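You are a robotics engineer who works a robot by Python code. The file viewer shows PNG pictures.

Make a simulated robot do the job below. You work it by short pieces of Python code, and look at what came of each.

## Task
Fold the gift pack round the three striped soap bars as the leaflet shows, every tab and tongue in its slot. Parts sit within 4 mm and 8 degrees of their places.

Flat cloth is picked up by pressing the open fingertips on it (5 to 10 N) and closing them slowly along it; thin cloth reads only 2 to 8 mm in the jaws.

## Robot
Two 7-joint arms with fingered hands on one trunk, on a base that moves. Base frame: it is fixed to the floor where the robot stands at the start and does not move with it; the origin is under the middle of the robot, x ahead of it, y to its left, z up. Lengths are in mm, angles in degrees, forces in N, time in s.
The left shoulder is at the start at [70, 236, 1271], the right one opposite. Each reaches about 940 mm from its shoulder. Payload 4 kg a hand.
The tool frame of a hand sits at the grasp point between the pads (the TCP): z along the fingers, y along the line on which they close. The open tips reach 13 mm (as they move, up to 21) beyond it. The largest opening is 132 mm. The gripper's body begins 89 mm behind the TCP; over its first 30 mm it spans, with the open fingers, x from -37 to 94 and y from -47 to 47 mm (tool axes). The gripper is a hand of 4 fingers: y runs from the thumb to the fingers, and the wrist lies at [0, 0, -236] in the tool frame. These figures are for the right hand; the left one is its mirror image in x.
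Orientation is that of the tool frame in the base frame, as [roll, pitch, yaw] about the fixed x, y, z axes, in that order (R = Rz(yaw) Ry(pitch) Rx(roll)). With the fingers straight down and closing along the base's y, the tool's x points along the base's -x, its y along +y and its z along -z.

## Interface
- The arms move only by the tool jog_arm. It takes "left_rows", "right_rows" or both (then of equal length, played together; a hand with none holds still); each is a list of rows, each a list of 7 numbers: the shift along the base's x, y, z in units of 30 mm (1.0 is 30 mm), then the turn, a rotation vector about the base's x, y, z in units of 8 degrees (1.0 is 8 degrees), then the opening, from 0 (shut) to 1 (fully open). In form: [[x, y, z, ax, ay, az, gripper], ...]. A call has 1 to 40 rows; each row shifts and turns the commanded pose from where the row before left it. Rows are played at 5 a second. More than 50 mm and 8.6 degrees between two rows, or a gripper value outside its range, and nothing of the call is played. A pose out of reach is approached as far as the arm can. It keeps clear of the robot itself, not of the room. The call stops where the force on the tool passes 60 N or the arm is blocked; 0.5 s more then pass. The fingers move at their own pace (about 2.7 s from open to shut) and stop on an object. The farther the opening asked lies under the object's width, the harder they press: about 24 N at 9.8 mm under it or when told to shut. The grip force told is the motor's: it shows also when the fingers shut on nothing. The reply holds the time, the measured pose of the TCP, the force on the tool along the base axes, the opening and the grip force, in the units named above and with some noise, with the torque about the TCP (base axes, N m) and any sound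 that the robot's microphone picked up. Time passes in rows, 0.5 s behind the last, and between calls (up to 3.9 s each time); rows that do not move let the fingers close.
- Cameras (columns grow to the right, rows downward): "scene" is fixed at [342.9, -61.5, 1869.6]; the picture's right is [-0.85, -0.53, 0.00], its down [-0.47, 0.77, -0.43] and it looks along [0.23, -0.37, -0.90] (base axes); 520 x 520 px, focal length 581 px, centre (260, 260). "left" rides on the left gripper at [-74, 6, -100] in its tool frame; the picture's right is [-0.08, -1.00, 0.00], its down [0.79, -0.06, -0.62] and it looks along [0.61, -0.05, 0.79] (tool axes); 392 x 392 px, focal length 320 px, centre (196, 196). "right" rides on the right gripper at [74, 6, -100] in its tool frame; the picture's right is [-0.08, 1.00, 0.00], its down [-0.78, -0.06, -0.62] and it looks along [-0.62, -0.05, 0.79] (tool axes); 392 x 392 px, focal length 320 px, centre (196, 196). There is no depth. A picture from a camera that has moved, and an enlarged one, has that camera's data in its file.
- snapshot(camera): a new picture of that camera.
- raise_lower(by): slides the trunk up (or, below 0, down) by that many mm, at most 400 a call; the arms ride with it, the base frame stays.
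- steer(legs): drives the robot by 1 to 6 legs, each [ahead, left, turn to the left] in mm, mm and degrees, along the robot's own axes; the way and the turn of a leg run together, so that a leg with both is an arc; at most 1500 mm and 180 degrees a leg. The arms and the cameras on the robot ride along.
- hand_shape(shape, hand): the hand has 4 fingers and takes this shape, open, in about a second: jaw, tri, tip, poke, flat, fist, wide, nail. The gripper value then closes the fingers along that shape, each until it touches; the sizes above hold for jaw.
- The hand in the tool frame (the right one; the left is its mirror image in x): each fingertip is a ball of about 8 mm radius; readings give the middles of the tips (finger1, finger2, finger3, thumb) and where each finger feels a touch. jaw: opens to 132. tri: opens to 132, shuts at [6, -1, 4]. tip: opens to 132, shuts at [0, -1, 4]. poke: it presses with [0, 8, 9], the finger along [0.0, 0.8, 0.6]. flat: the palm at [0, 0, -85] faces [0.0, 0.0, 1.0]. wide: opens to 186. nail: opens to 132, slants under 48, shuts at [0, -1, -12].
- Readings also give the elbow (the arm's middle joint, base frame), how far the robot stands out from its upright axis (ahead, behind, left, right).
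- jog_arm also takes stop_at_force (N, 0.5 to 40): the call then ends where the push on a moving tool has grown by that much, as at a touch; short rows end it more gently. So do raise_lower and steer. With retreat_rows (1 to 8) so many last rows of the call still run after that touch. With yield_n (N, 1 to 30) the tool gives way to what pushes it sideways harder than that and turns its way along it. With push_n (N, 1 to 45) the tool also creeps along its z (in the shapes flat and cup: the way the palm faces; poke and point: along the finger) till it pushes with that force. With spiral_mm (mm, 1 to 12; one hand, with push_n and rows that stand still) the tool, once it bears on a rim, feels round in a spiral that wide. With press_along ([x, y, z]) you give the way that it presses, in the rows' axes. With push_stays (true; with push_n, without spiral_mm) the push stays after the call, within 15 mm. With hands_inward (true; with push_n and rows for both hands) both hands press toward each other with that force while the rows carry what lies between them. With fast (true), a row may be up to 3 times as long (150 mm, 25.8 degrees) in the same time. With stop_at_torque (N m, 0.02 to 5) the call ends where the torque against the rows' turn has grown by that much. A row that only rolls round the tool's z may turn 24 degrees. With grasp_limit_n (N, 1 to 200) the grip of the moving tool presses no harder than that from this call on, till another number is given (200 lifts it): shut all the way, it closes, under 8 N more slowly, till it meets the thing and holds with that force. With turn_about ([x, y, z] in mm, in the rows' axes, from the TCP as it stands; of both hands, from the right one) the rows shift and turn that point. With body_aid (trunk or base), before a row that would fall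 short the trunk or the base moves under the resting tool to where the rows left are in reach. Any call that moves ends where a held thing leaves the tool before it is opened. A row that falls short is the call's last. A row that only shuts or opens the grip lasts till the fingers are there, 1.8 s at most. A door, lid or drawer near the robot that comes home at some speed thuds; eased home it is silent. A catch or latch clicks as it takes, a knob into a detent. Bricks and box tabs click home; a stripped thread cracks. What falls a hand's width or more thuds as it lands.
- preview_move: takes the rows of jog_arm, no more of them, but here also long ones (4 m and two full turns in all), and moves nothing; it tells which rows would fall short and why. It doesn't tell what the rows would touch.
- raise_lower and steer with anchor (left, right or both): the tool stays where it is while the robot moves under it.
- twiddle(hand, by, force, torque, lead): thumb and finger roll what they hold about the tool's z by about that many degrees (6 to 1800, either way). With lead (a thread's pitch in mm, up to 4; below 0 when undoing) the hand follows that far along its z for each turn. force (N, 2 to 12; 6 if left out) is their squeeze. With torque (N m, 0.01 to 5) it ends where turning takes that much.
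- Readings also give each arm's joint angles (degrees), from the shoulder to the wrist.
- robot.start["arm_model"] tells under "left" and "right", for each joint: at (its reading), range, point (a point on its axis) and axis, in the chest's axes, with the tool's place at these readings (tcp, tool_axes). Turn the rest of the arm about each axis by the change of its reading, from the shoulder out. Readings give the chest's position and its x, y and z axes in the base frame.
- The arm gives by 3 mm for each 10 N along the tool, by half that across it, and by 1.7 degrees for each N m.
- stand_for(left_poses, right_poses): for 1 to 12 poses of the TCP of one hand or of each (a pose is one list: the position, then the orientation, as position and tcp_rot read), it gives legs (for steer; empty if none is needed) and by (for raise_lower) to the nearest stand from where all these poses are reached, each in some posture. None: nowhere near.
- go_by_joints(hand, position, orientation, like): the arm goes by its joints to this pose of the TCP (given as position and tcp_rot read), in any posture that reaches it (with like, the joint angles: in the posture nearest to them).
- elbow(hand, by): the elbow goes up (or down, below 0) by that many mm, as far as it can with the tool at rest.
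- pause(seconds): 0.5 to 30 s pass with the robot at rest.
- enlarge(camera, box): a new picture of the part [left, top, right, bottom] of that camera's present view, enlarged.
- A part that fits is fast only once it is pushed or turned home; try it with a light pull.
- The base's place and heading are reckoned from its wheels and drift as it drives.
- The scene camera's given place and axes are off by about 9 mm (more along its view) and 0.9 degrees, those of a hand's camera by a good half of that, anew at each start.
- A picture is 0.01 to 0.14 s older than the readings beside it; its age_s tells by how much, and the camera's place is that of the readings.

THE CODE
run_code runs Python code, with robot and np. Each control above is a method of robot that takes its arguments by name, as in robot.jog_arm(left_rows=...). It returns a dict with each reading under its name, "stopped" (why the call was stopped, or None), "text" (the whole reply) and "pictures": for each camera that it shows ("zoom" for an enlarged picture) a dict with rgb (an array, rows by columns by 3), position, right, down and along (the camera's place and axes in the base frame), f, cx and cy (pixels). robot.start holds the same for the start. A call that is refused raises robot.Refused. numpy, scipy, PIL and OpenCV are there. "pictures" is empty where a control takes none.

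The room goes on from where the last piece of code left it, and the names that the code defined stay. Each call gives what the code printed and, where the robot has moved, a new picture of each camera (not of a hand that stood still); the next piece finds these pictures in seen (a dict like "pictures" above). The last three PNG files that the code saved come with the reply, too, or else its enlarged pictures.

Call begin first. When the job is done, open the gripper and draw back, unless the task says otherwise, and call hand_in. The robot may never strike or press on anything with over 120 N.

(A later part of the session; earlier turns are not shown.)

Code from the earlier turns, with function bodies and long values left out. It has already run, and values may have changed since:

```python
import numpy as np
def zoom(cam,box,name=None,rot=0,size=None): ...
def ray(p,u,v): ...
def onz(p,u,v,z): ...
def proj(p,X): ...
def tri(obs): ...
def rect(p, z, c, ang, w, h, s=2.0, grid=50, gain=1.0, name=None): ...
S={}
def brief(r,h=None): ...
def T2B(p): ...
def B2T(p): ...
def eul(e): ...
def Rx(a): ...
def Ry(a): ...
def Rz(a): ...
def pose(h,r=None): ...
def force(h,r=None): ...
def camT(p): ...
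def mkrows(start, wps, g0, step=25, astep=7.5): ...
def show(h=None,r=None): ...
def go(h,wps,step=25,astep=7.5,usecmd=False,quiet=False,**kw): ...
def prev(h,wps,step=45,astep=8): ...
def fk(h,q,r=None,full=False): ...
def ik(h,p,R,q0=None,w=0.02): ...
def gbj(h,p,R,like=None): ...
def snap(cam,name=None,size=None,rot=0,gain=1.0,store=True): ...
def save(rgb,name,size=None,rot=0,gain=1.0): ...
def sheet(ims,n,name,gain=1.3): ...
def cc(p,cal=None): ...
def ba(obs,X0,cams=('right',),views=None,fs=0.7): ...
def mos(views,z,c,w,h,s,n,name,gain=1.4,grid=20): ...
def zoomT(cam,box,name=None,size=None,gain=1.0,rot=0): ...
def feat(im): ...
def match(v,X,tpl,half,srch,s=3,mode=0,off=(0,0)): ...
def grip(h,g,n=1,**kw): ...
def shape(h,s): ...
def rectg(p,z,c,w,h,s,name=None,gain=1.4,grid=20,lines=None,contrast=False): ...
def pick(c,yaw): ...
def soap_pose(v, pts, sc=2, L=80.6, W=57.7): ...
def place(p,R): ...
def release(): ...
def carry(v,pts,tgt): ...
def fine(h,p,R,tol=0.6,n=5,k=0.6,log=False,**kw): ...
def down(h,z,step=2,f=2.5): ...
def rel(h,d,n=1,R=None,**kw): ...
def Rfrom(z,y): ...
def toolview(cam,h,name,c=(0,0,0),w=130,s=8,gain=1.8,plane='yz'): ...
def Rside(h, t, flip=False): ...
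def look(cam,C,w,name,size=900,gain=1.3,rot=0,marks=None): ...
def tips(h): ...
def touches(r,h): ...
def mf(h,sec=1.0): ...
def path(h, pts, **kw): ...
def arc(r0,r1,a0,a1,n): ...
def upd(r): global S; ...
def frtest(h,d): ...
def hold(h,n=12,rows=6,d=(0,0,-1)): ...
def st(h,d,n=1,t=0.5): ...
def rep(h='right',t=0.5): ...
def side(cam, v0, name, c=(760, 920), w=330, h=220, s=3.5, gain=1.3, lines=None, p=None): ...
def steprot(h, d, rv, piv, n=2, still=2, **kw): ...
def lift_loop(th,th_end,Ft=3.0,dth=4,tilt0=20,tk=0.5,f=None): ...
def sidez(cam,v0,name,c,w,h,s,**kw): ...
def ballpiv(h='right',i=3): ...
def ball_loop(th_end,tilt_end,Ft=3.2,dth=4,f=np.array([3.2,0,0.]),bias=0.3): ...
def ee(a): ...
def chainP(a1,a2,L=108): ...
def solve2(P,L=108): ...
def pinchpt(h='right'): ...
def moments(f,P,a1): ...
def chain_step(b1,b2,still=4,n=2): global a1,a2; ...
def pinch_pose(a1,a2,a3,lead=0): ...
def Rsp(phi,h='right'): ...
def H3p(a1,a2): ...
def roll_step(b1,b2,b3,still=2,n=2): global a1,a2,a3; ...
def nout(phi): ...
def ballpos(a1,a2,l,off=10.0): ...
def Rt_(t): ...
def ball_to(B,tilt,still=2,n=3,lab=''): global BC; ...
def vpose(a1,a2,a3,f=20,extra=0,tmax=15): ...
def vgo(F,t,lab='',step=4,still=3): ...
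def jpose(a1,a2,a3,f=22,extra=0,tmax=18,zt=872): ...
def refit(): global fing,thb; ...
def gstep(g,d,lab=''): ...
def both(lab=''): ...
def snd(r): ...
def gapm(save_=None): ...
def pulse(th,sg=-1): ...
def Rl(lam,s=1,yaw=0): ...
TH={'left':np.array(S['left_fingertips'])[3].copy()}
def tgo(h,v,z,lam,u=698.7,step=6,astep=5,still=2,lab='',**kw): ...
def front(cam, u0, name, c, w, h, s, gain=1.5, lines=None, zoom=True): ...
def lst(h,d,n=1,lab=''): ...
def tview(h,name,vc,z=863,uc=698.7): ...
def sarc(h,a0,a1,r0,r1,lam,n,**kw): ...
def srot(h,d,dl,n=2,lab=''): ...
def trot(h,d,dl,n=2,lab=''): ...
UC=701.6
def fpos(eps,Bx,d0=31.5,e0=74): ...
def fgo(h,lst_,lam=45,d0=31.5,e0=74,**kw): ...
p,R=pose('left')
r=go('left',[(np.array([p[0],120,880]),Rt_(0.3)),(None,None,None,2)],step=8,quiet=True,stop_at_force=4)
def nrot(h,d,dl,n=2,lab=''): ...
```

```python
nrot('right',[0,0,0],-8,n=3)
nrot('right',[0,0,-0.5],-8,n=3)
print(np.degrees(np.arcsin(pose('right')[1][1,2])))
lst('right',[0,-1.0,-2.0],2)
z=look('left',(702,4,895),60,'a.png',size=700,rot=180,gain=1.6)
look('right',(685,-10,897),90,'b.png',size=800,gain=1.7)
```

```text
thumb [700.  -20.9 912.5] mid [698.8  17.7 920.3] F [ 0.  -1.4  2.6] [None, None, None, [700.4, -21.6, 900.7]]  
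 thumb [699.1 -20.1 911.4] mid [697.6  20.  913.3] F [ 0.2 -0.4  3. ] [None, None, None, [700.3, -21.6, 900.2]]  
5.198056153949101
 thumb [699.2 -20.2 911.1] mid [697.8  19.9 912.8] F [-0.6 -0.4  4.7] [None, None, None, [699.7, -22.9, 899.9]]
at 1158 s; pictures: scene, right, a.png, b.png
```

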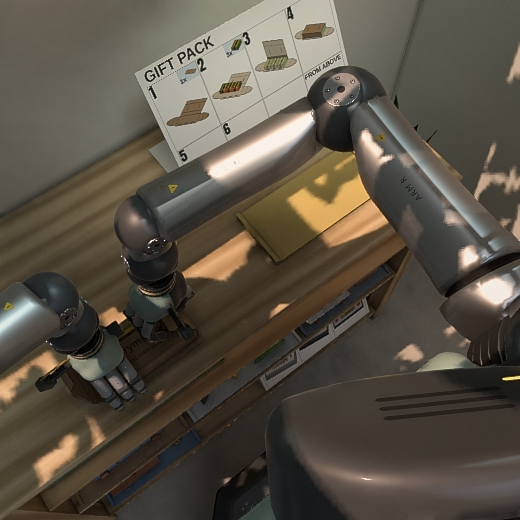

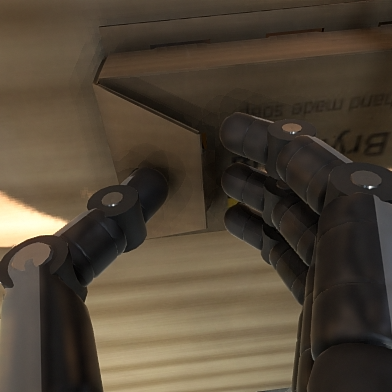

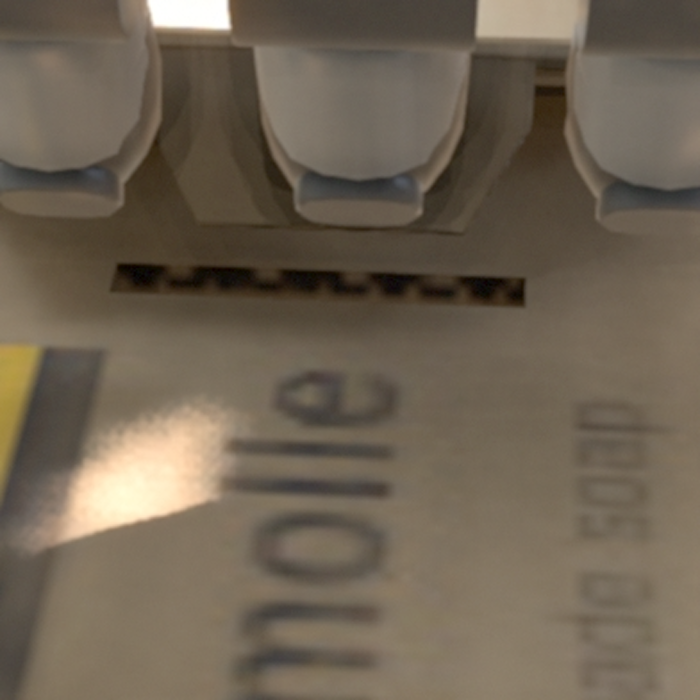

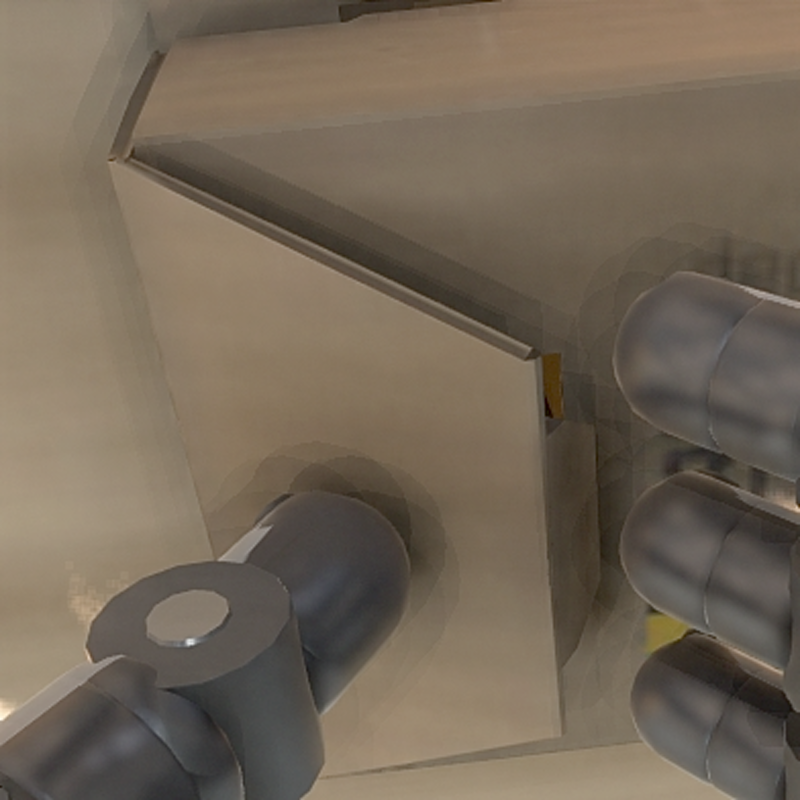

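```python
r=grip('right',0.08,5,grasp_limit_n=2.5);print(r['right_finger_gap'],r['right_gripper_force'],snd(r))
r=upd(robot.pause(seconds=0.8));print(tips('right').round(1),B2T(r['right_mean force']).round(1),touches(r,'right'),r['right_finger_gap'],r['right_gripper_force'])
z=look('left',(702,4,895),60,'a.png',size=700,rot=180,gain=1.6)
look('right',(685,-10,897),90,'b.png',size=800,gain=1.7)
```

```text
14.6 2.8 []
[[677.3  10.7 912.9]
 [700.9  11.3 911.4]
 [723.9  12.1 910.5]
 [700.4 -20.4 910.3]] [-0.2 -2.9  3. ] [None, None, None, [702.1, -21.5, 898.8]] 14.6 2.4
at 1161 s; pictures: scene, right, a.png, b.png
```

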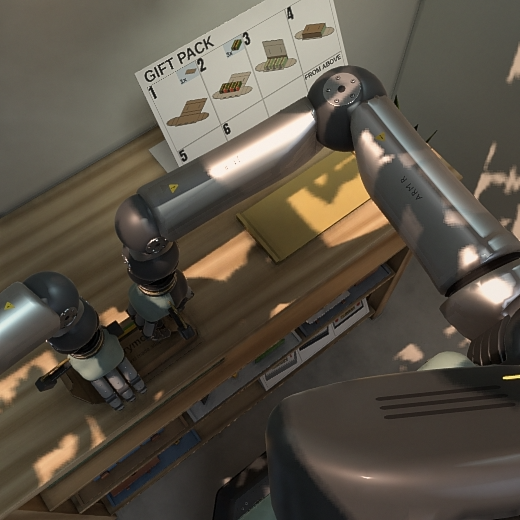

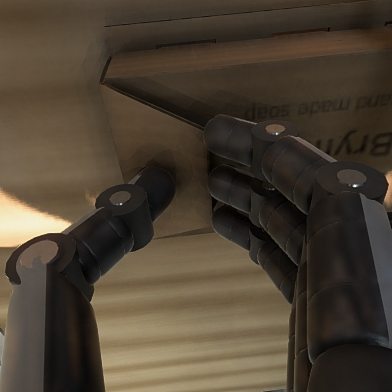

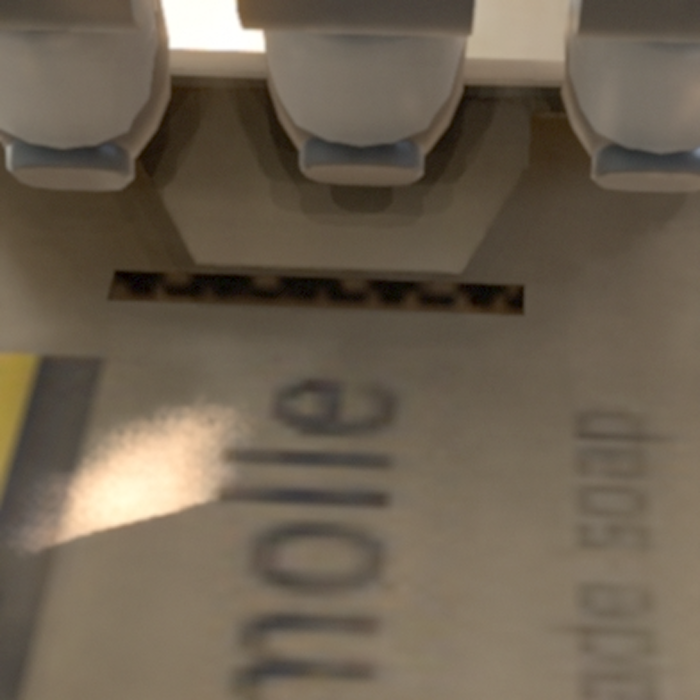

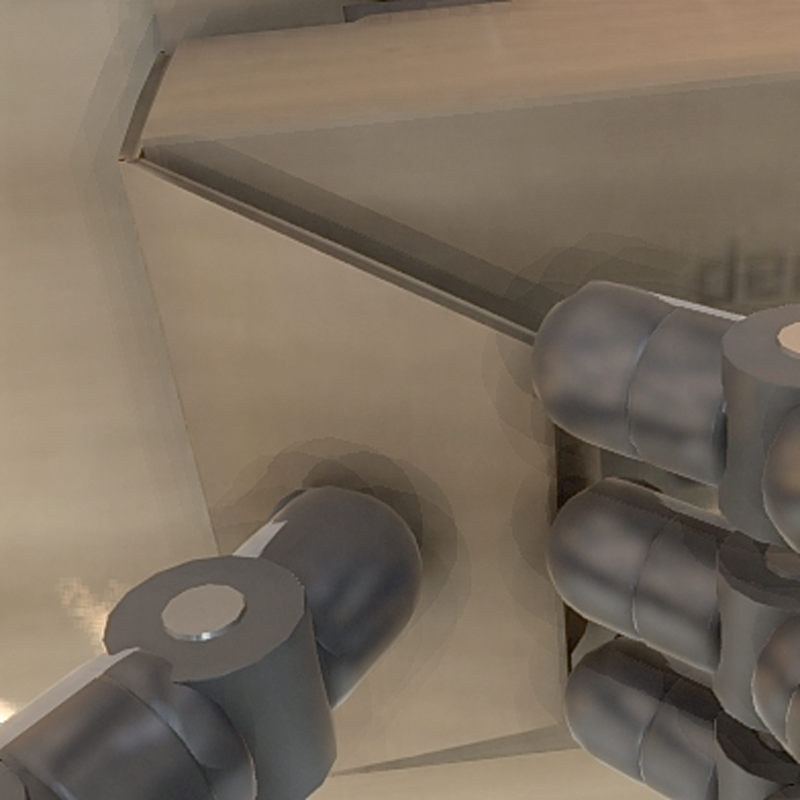

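```python
lst('right',[0,-2.5,-0.7],2)
look('right',(685,-10,897),90,'a.png',size=800,gain=1.7)
lst('right',[0,-2.0,-0.5],2)
z=look('left',(702,4,895),60,'b.png',size=700,rot=180,gain=1.6)
look('right',(685,-10,897),90,'c.png',size=800,gain=1.7)
```

```text
thumb [699.4 -19.  911.1] mid [699.4  12.2 911.4] F [ 0.5 -0.5  3.7] [[676.1, 6.2, 907.6], [700.1, 7.2, 906.7], [723.3, 5.9, 907.7], [701.1, -20.7, 900.1]] 
 thumb [699.1 -18.5 909.8] mid [698.5  12.5 910.2] F [0.3 0.3 2.9] [[675.8, 7.0, 907.6], [698.3, 8.3, 905.3], [721.4, 6.5, 907.9], [699.7, -19.5, 898.6]]
at 1163 s; pictures: scene, a.png, b.png, c.png
```

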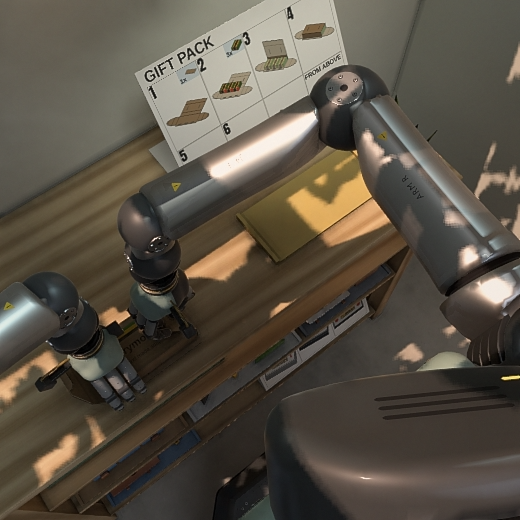

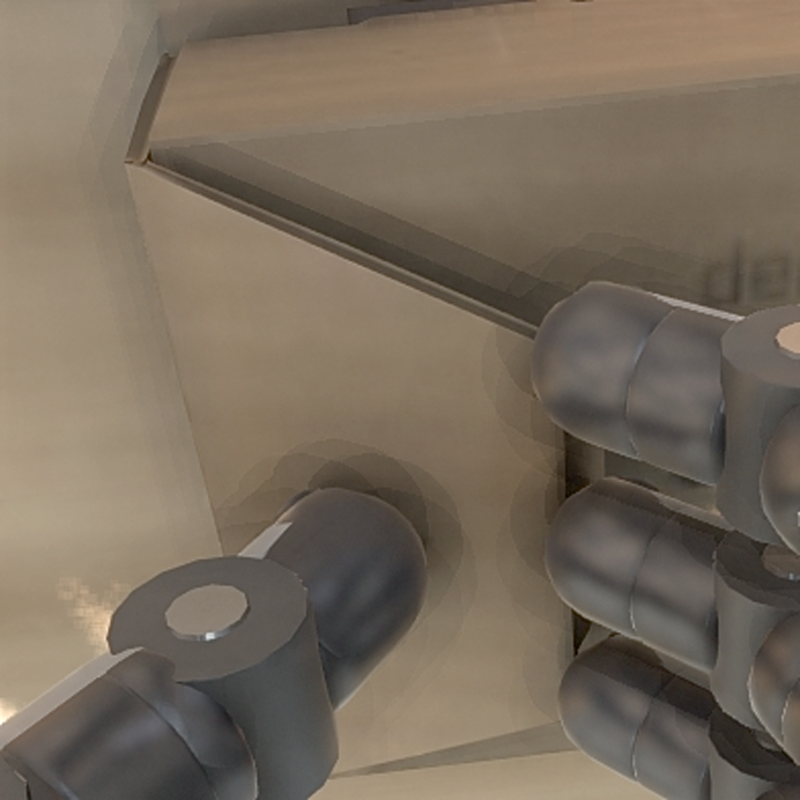

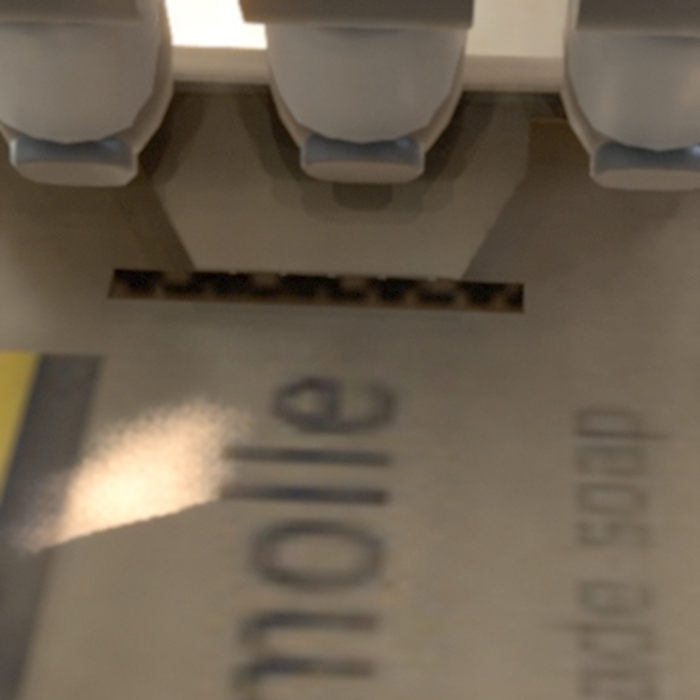

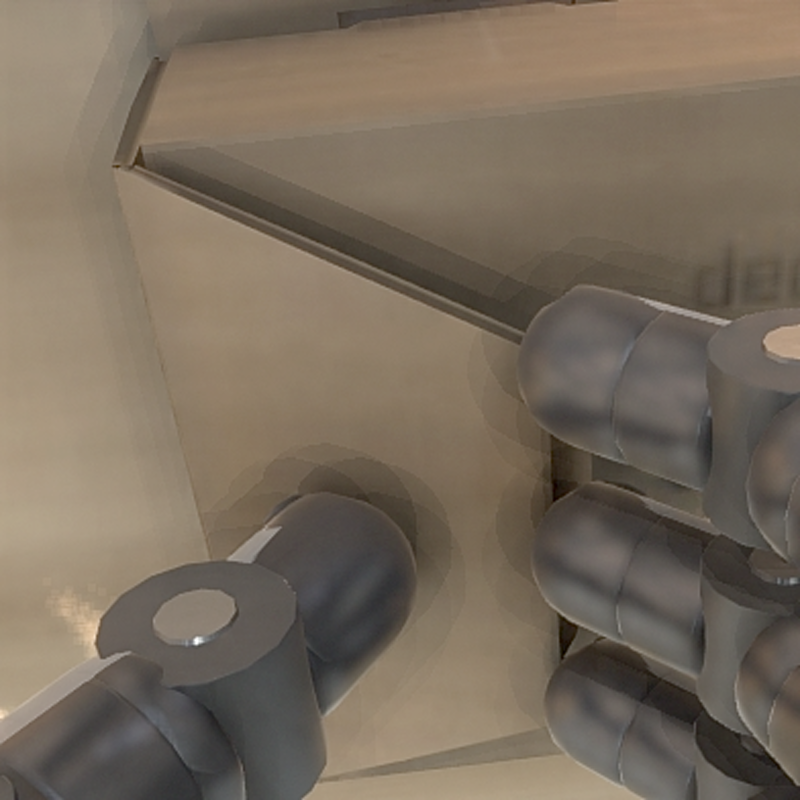

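```python
lst('right',[0,-3.0,-0.3],3)
z=look('left',(702,4,895),60,'a.png',size=700,rot=180,gain=1.6)
look('right',(685,-10,897),90,'b.png',size=800,gain=1.7)
```

```text
thumb [698.9 -20.9 911. ] mid [698.3  10.1 911.4] F [0.1 0.7 3.7] [[675.5, 3.3, 908.8], [698.5, 4.9, 906.2], [721.9, 3.5, 909.0], [699.6, -21.4, 899.9]]
at 1165 s; pictures: scene, a.png, b.png
```

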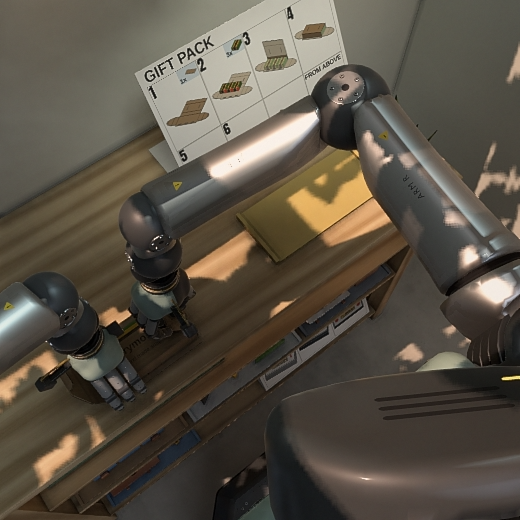

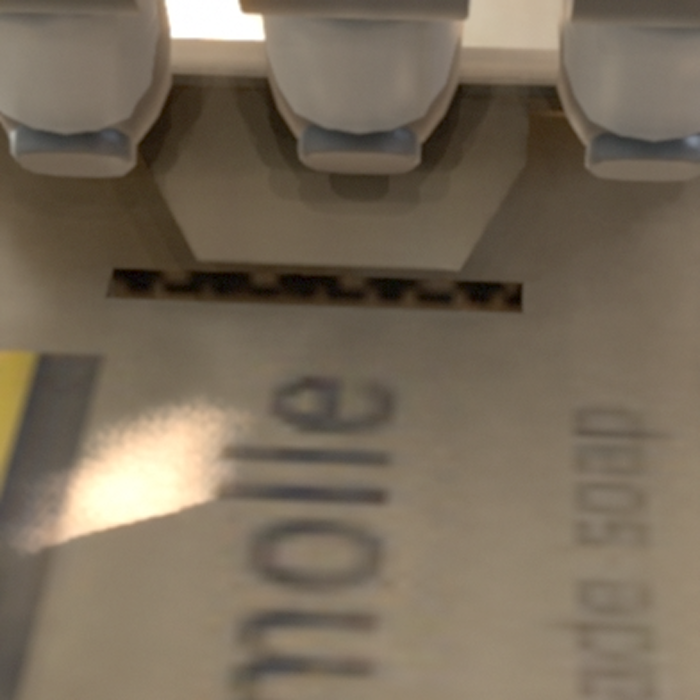

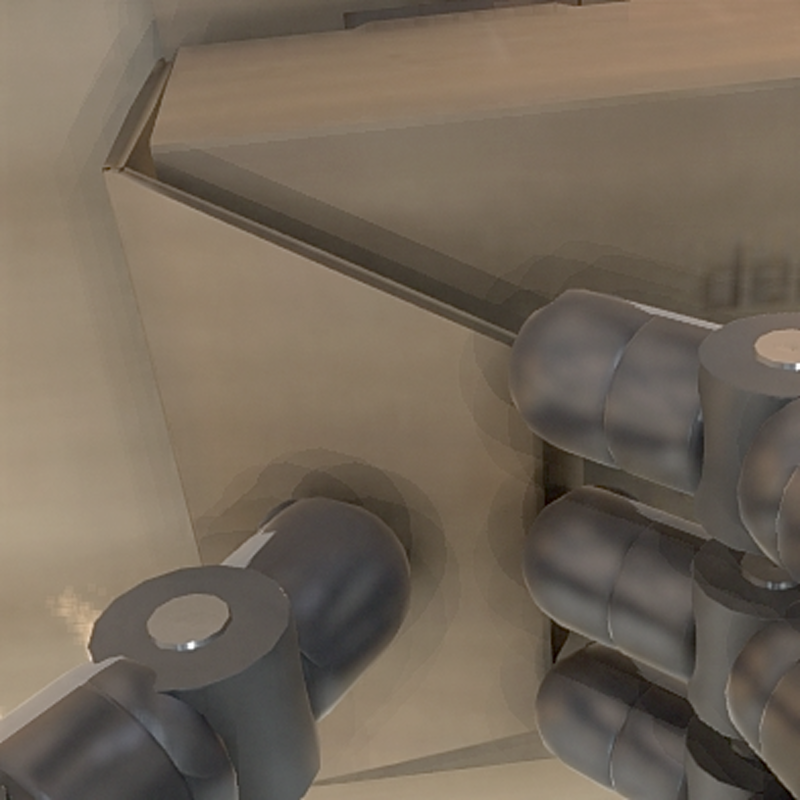

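```python
nrot('right',[0,-0.8,-1.6],-3.5,n=2)
z=look('left',(702,4,895),60,'a.png',size=700,rot=180,gain=1.6)
nrot('right',[0,0,-1.5],-3.0,n=2)
z=look('left',(702,4,895),60,'b.png',size=700,rot=180,gain=1.6)
look('right',(685,-10,897),90,'c.png',size=800,gain=1.7)
```

```text
thumb [699.4 -19.8 909. ] mid [698.8   9.3 906.8] F [0.7 0.8 3.9] [[675.2, 2.1, 903.5], [700.1, 3.6, 903.0], [721.4, 3.0, 904.5], [700.0, -21.3, 897.7]]  
 thumb [700.3 -19.9 908.7] mid [699.6   8.3 904.2] F [0.3 0.6 3.6] [[677.0, 2.5, 899.7], [699.8, 2.9, 899.7], None, [701.3, -21.8, 896.4]]
at 1167 s; pictures: scene, right, a.png, b.png, c.png
```

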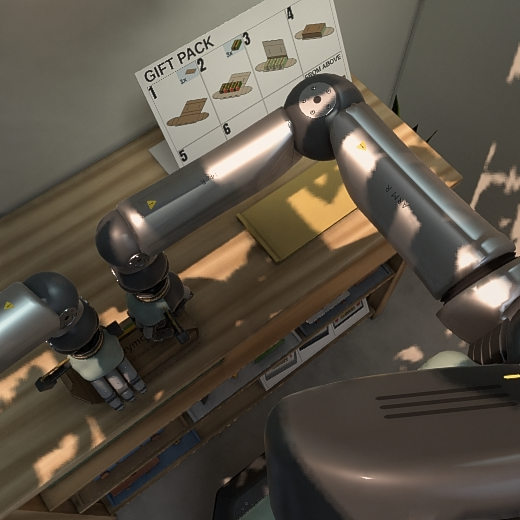

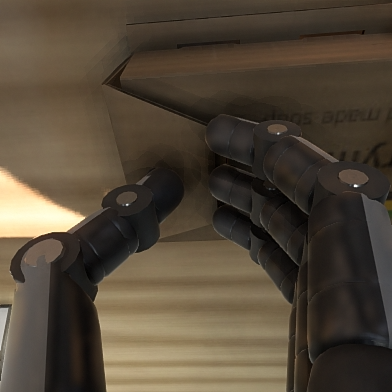

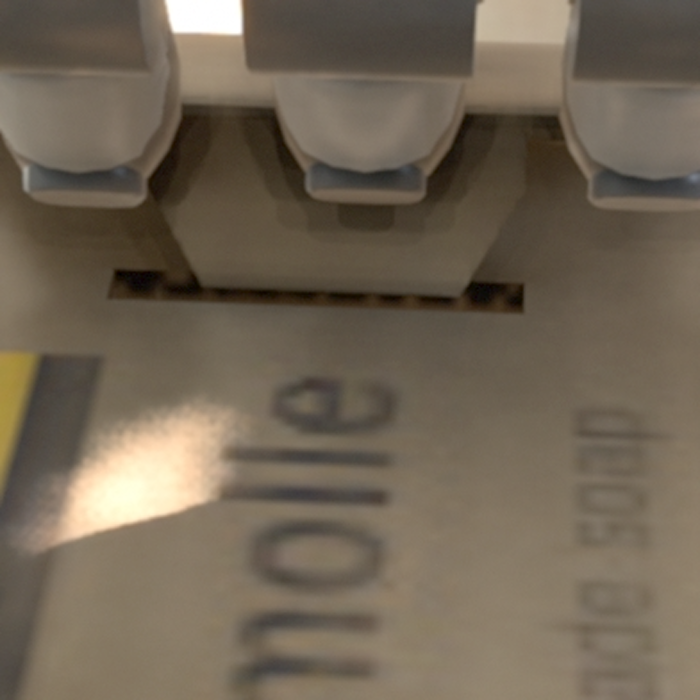

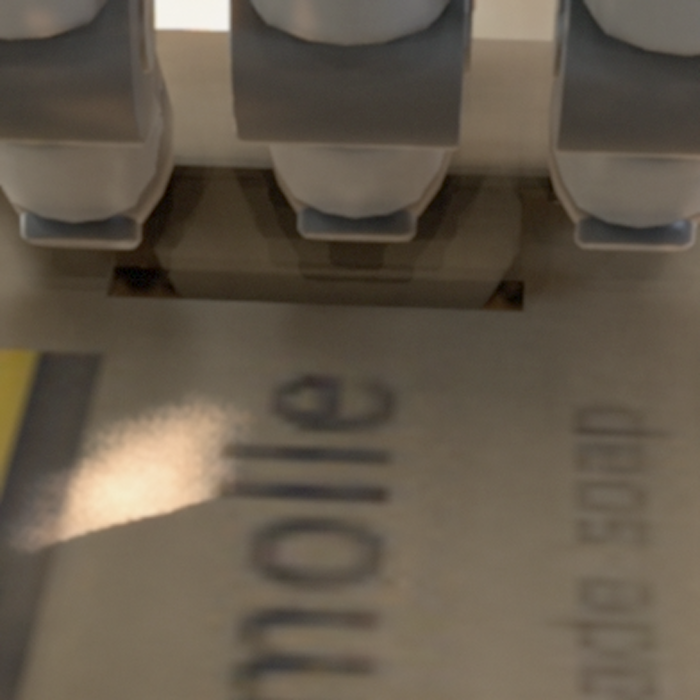

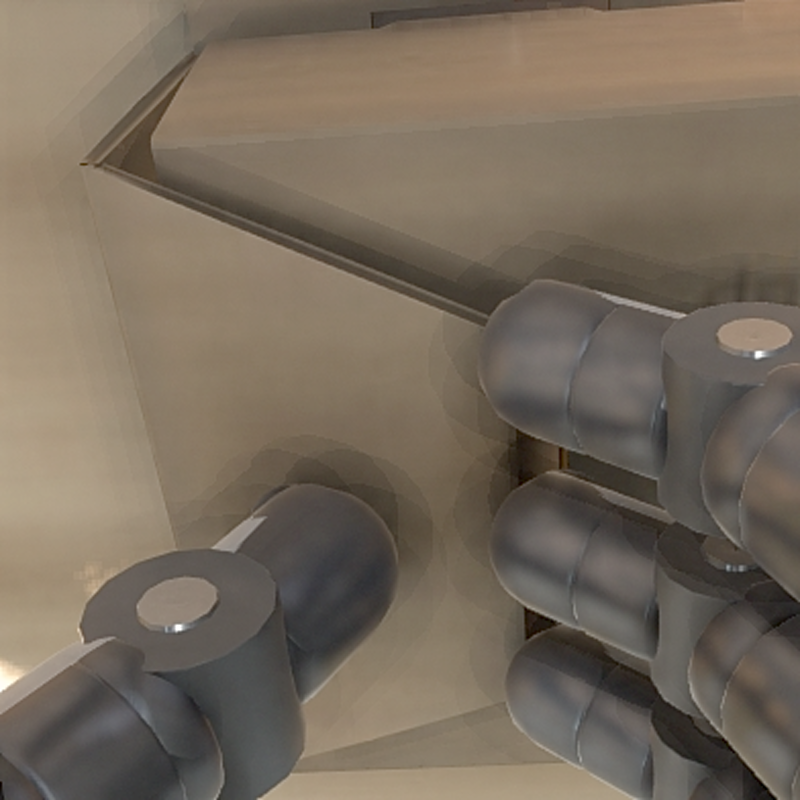

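```python
lst('right',[0,4.5,-0.5],3)
look('right',(685,-10,897),90,'a.png',size=800,gain=1.7)
nrot('right',[0,2.0,-1.5],8,n=3)
z=look('left',(702,4,895),60,'b.png',size=700,rot=180,gain=1.6)
look('right',(685,-10,897),90,'c.png',size=800,gain=1.7)
```

```text
thumb [700.3 -15.  906.7] mid [700.6  12.6 903.8] F [ 1.  -0.5  3.4] [None, None, None, [701.2, -16.6, 895.7]] ['heard: click']
 thumb [699.5 -16.2 908. ] mid [699.4  11.6 904.8] F [ 0.5 -1.5  2.6] [None, None, None, [700.4, -17.3, 897.0]] stopped in row 2 (right hand): the held thing left the tool; the commanded pose is now the measured one
at 1169 s; pictures: scene, right, a.png, b.png, c.png
```

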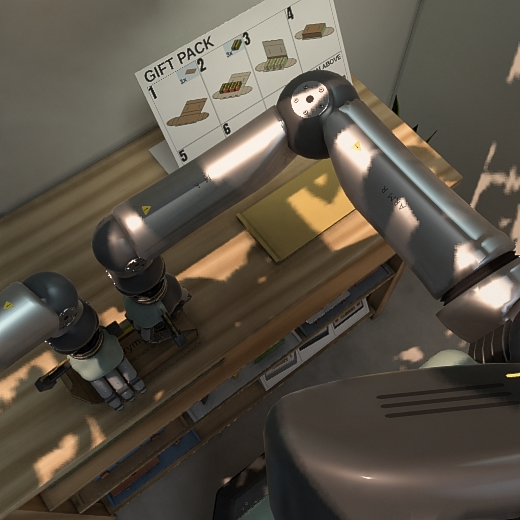

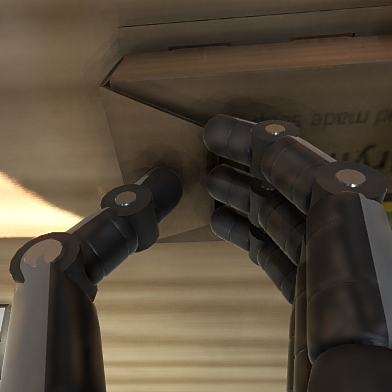

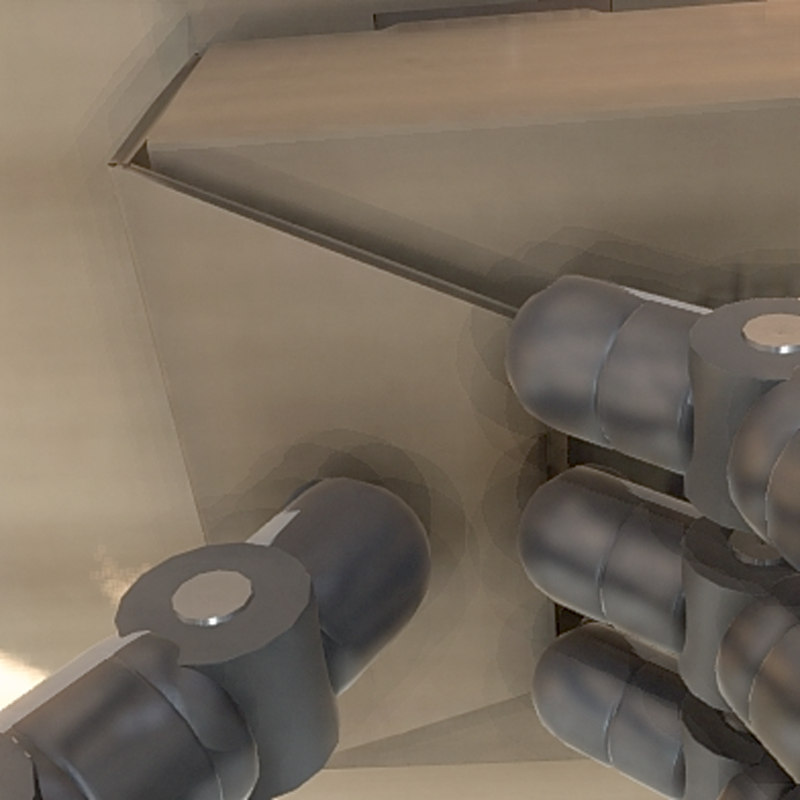

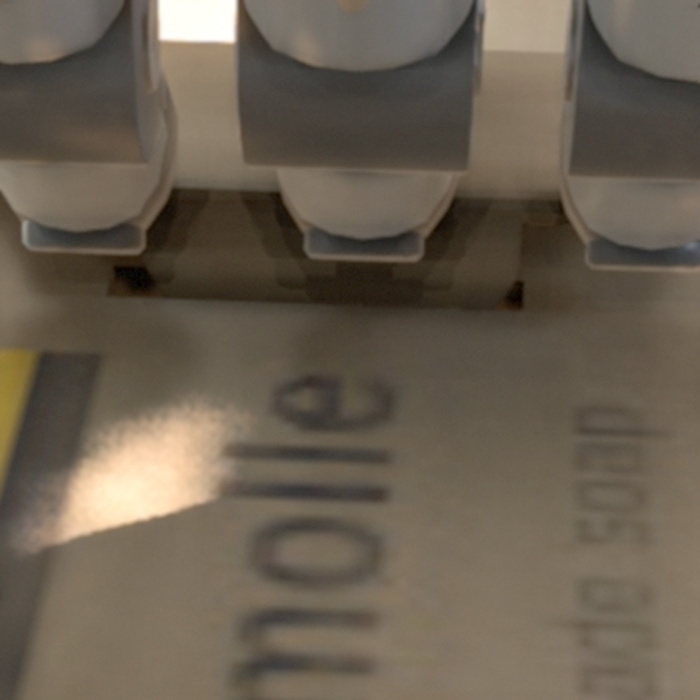

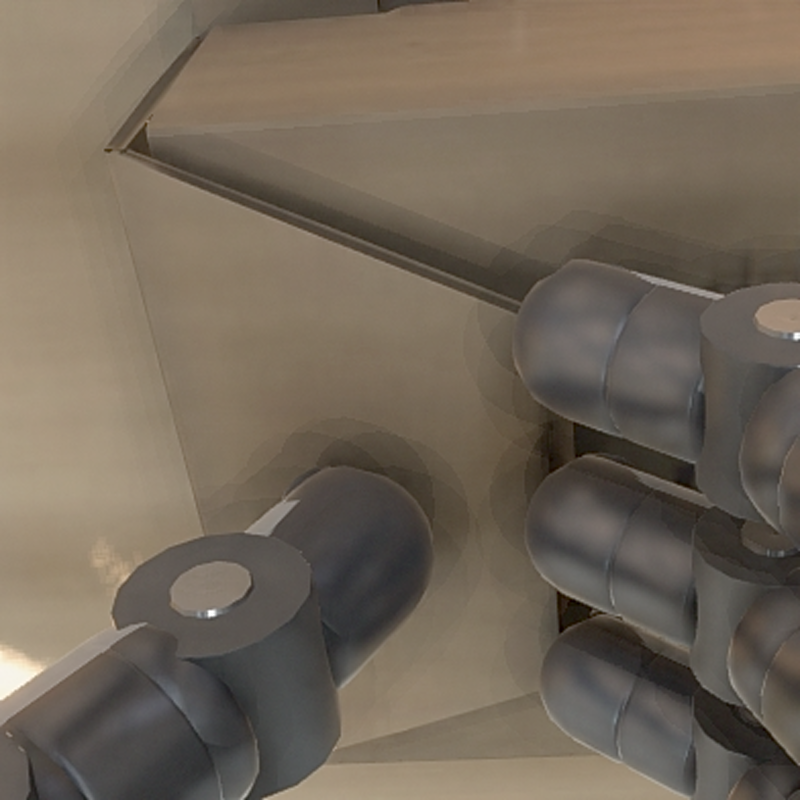

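```python
nrot('right',[0,0,0.5],18,n=5)
r=grip('right',0.18,1,grasp_limit_n=200);upd(robot.pause(seconds=1.5));TH['right']=np.array(S['right_fingertips'])[3].copy()
p,R=pose('right');r=rel('right',[0,0,8],2);print(snd(r));both()
z=look('left',(702,4,895),60,'a.png',size=700,rot=180,gain=1.6)
tgo('right',-8,914,22,u=701.5)
r=go('right',[(pose('right')[0]+[0,0,-14],None)],step=1.2,stop_at_force=10,quiet=True);print(r['stopped'],snd(r));both()
z=look('left',(702,4,895),60,'b.png',size=700,rot=180,gain=1.6)
look('right',(685,-10,897),90,'c.png',size=800,gain=1.7)
```

```text
thumb [698.8 -18.3 907.1] mid [699.2   8.  912.7] F [ 1.  -0.6  2.4] [None, None, None, [700.8, -15.9, 895.7]]  
[]
 L [633.1 143.8 874.1] [ 0.2  0.1 -0.1] None 
   R [[700.4, 13.6, 922.3], [699.2, -27.1, 911.9]] [-0.3 -0.4  0.6] [None, None, None, [704.2, -25.7, 900.1]] 
 thumb [700.5  -5.7 916. ] mid [701.   33.1 929.4] F [ 0.3 -0.   0.6] [None, None, None, [702.6, -4.8, 904.5]]   
stopped in row 9 (right hand): the force on the tool changed by as much as was asked; the commanded pose now lies on the row's line, as far along as the tool got []
 L [632.9 143.6 874. ] [-0.2 -0.2  0.2] None 
   R [[702.5, 32.9, 927.0], [701.9, -6.7, 912.5]] [ 0.4 -1.2  5.3] [None, None, None, [702.7, -5.9, 901.0]]
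at 1180 s; pictures: scene, right, a.png, b.png, c.png
```

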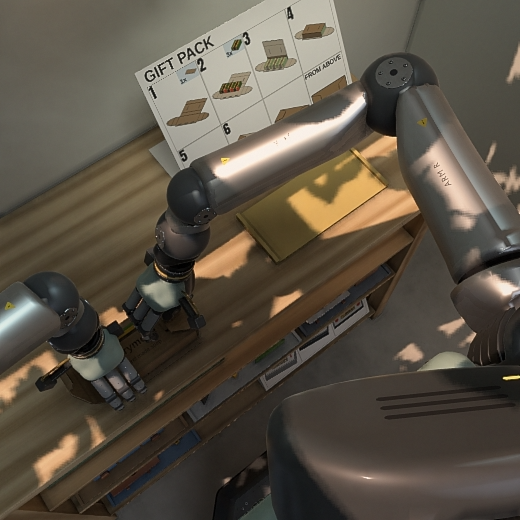

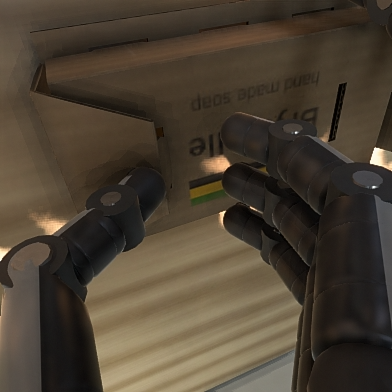

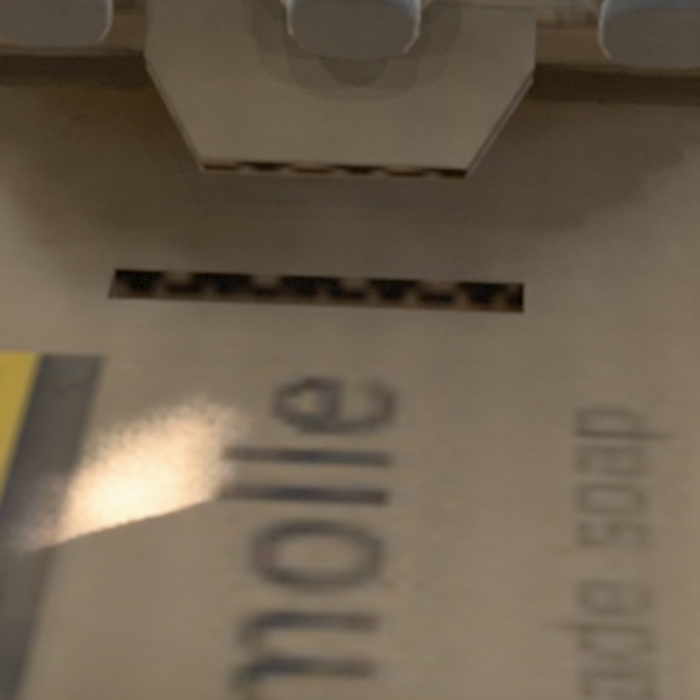

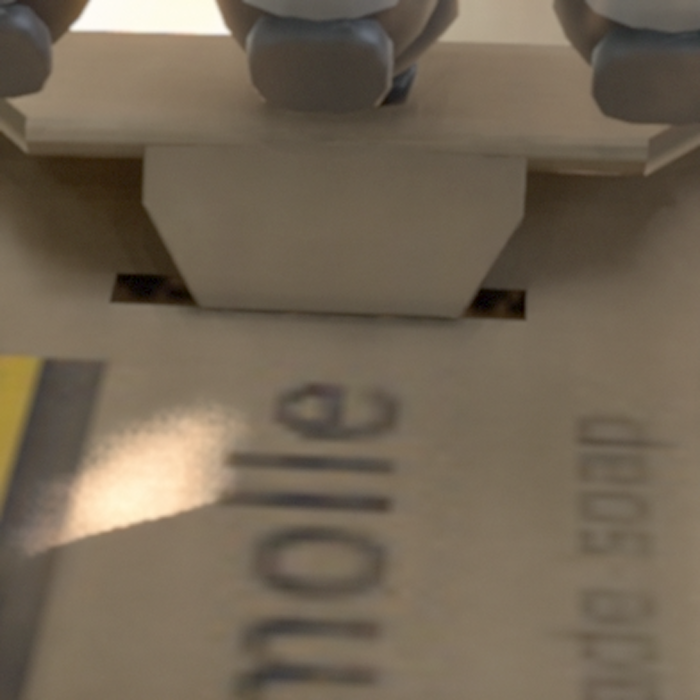

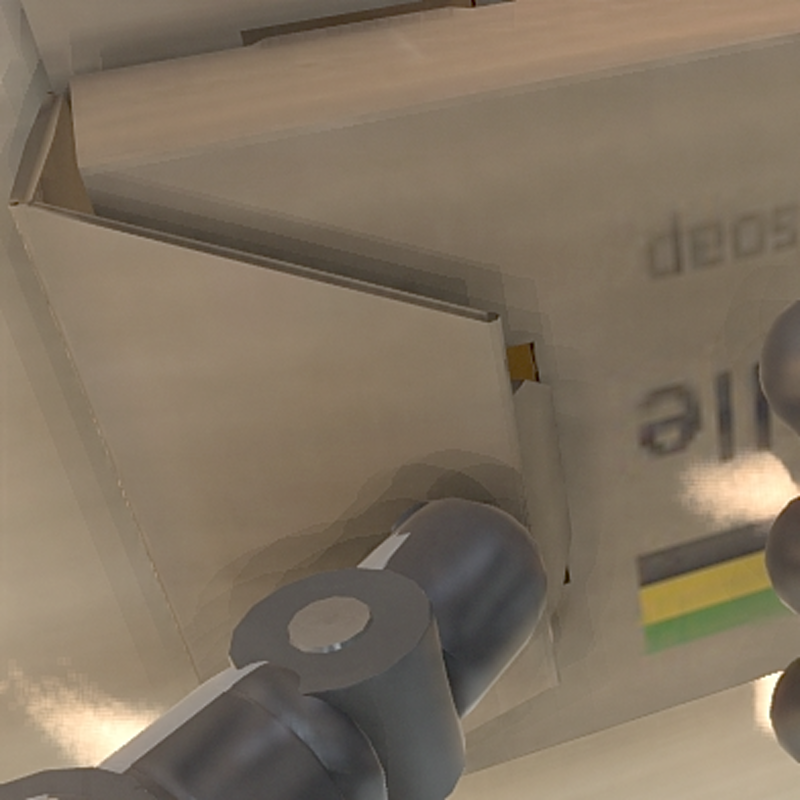

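```python
lst('right',[0,-0.5,3.5],3)
z=look('left',(702,4,895),60,'a.png',size=700,rot=180,gain=1.6)
look('right',(685,-10,897),90,'b.png',size=800,gain=1.7)
```

```text
thumb [700.4  -7.7 915. ] mid [700.6  32.  929.5] F [ 0.  -0.2  0.8] [None, None, None, [702.6, -6.1, 903.7]]
at 1182 s; pictures: scene, a.png, b.png
```

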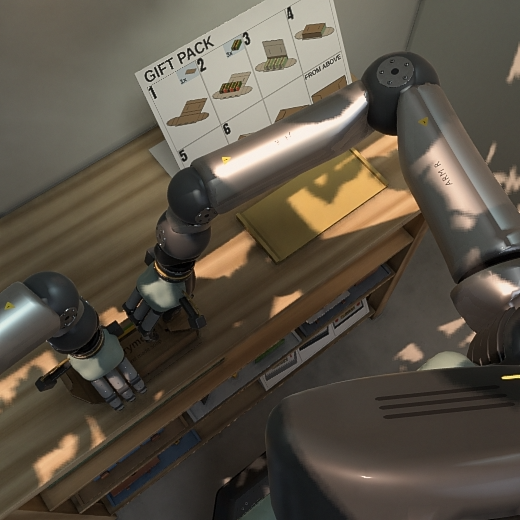

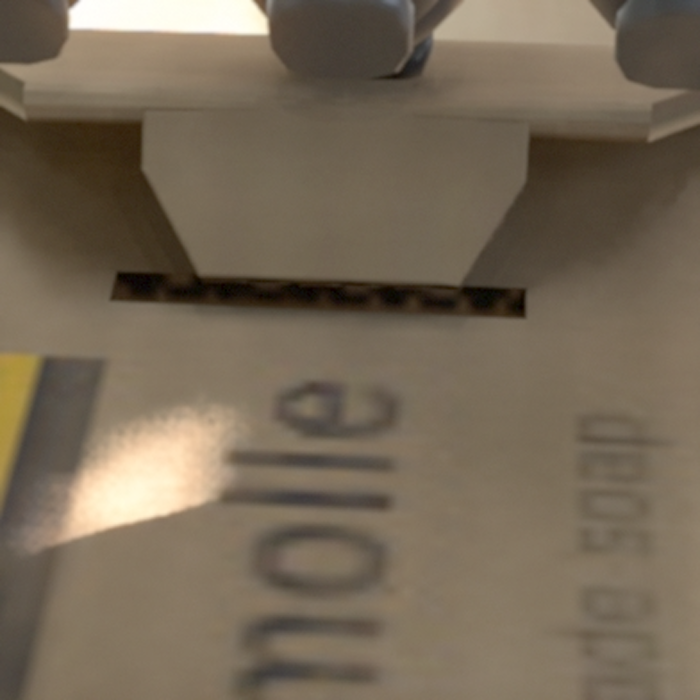

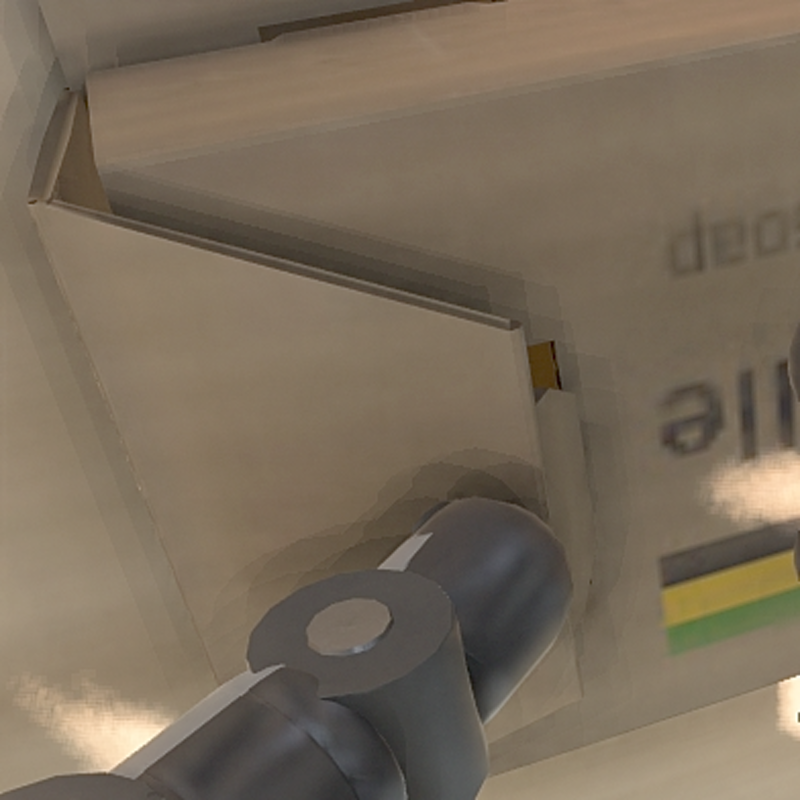

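```python
tgo('right',-24.5,910.5,16,u=701.5,step=4,still=3)
tgo('right',-23.5,910.0,4,u=701.5,astep=3,still=3)
r=grip('right',0.08,5,grasp_limit_n=2.5);print(r['right_finger_gap'],r['right_gripper_force'],snd(r))
r=upd(robot.pause(seconds=0.8));print(tips('right').round(1),B2T(r['right_mean force']).round(1),touches(r,'right'),r['right_finger_gap'],r['right_gripper_force'])
z=look('left',(702,4,895),60,'a.png',size=700,rot=180,gain=1.6)
look('right',(685,-10,897),90,'b.png',size=800,gain=1.7)
```

```text
thumb [703.1 -23.  909.9] mid [702.8  16.9 919.6] F [0.5 0.4 2.4] [None, None, None, [701.2, -22.1, 899.0]]   
 thumb [701.6 -23.8 910.4] mid [701.7  18.2 911.7] F [-0.6 -0.4  2.1] [None, None, None, [701.7, -25.1, 898.5]]   
10.3 0.1 []
[[677.6  10.1 909.6]
 [701.5   8.9 909.9]
 [723.6  10.3 910.1]
 [700.9 -17.1 909.6]] [-0.8  0.   2.6] [None, None, None, [701.5, -18.4, 897.8]] 10.2 0.1
at 1189 s; pictures: scene, right, a.png, b.png
```

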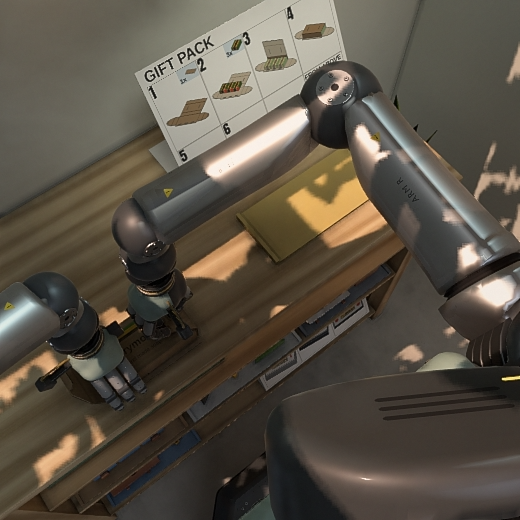

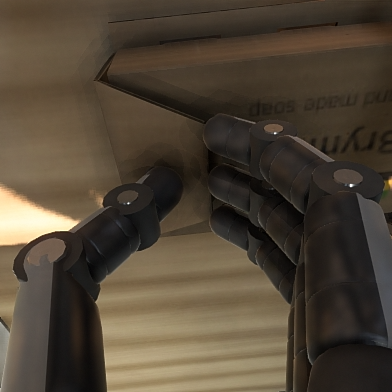

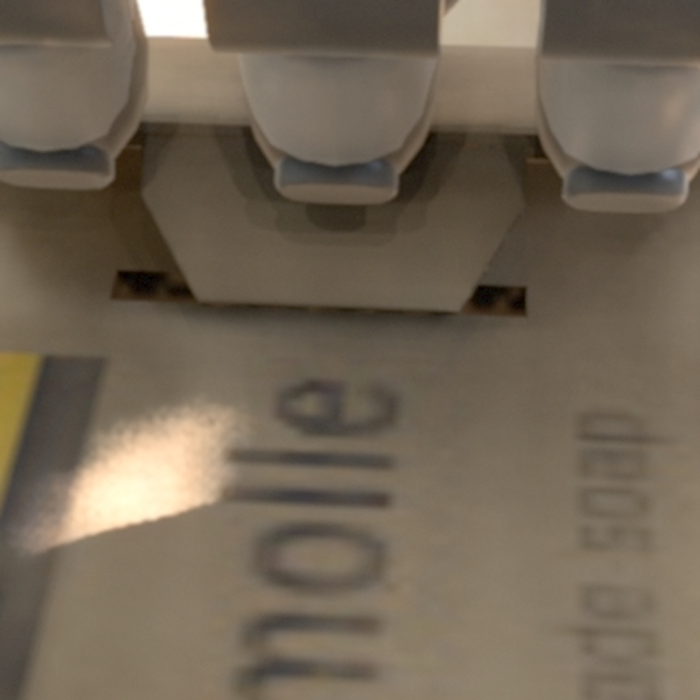

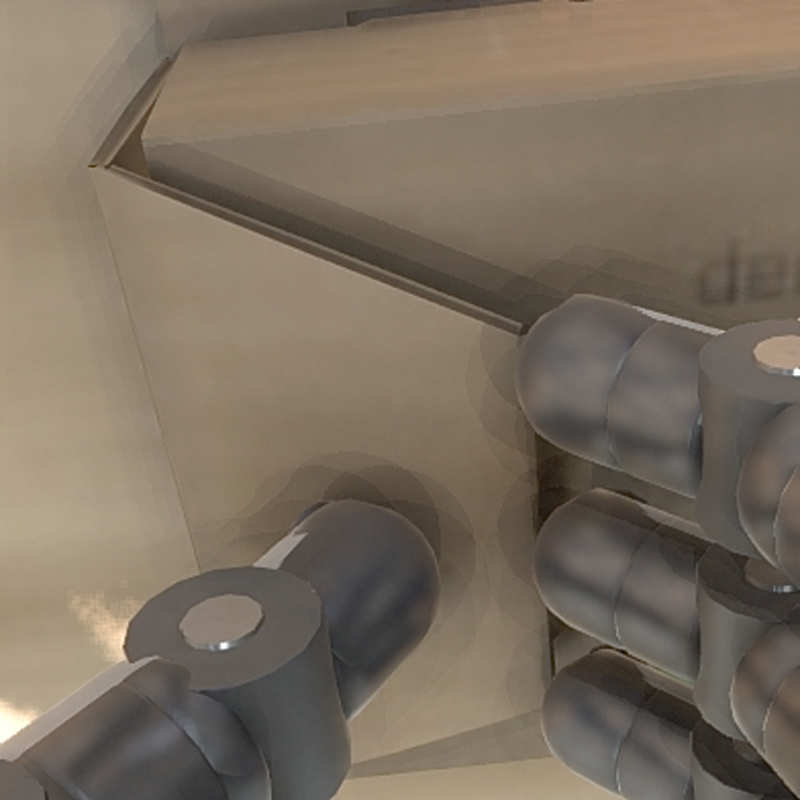

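```python
nrot('right',[0,-3.0,0.8],-4,n=2)
lst('right',[0,-3.0,0],3)
z=look('left',(702,4,895),60,'a.png',size=700,rot=180,gain=1.6)
look('right',(685,-10,897),90,'b.png',size=800,gain=1.7)
```

```text
thumb [702.2 -18.4 908.3] mid [702.6   8.5 908.1] F [0.2 0.1 2.3] [None, None, None, [701.8, -20.3, 898.4]]  
 thumb [701.9 -22.3 908. ] mid [702.3   4.6 907.8] F [-0.9 -0.1  2. ] [None, None, None, [700.9, -25.8, 897.0]]
at 1192 s; pictures: scene, right, a.png, b.png
```

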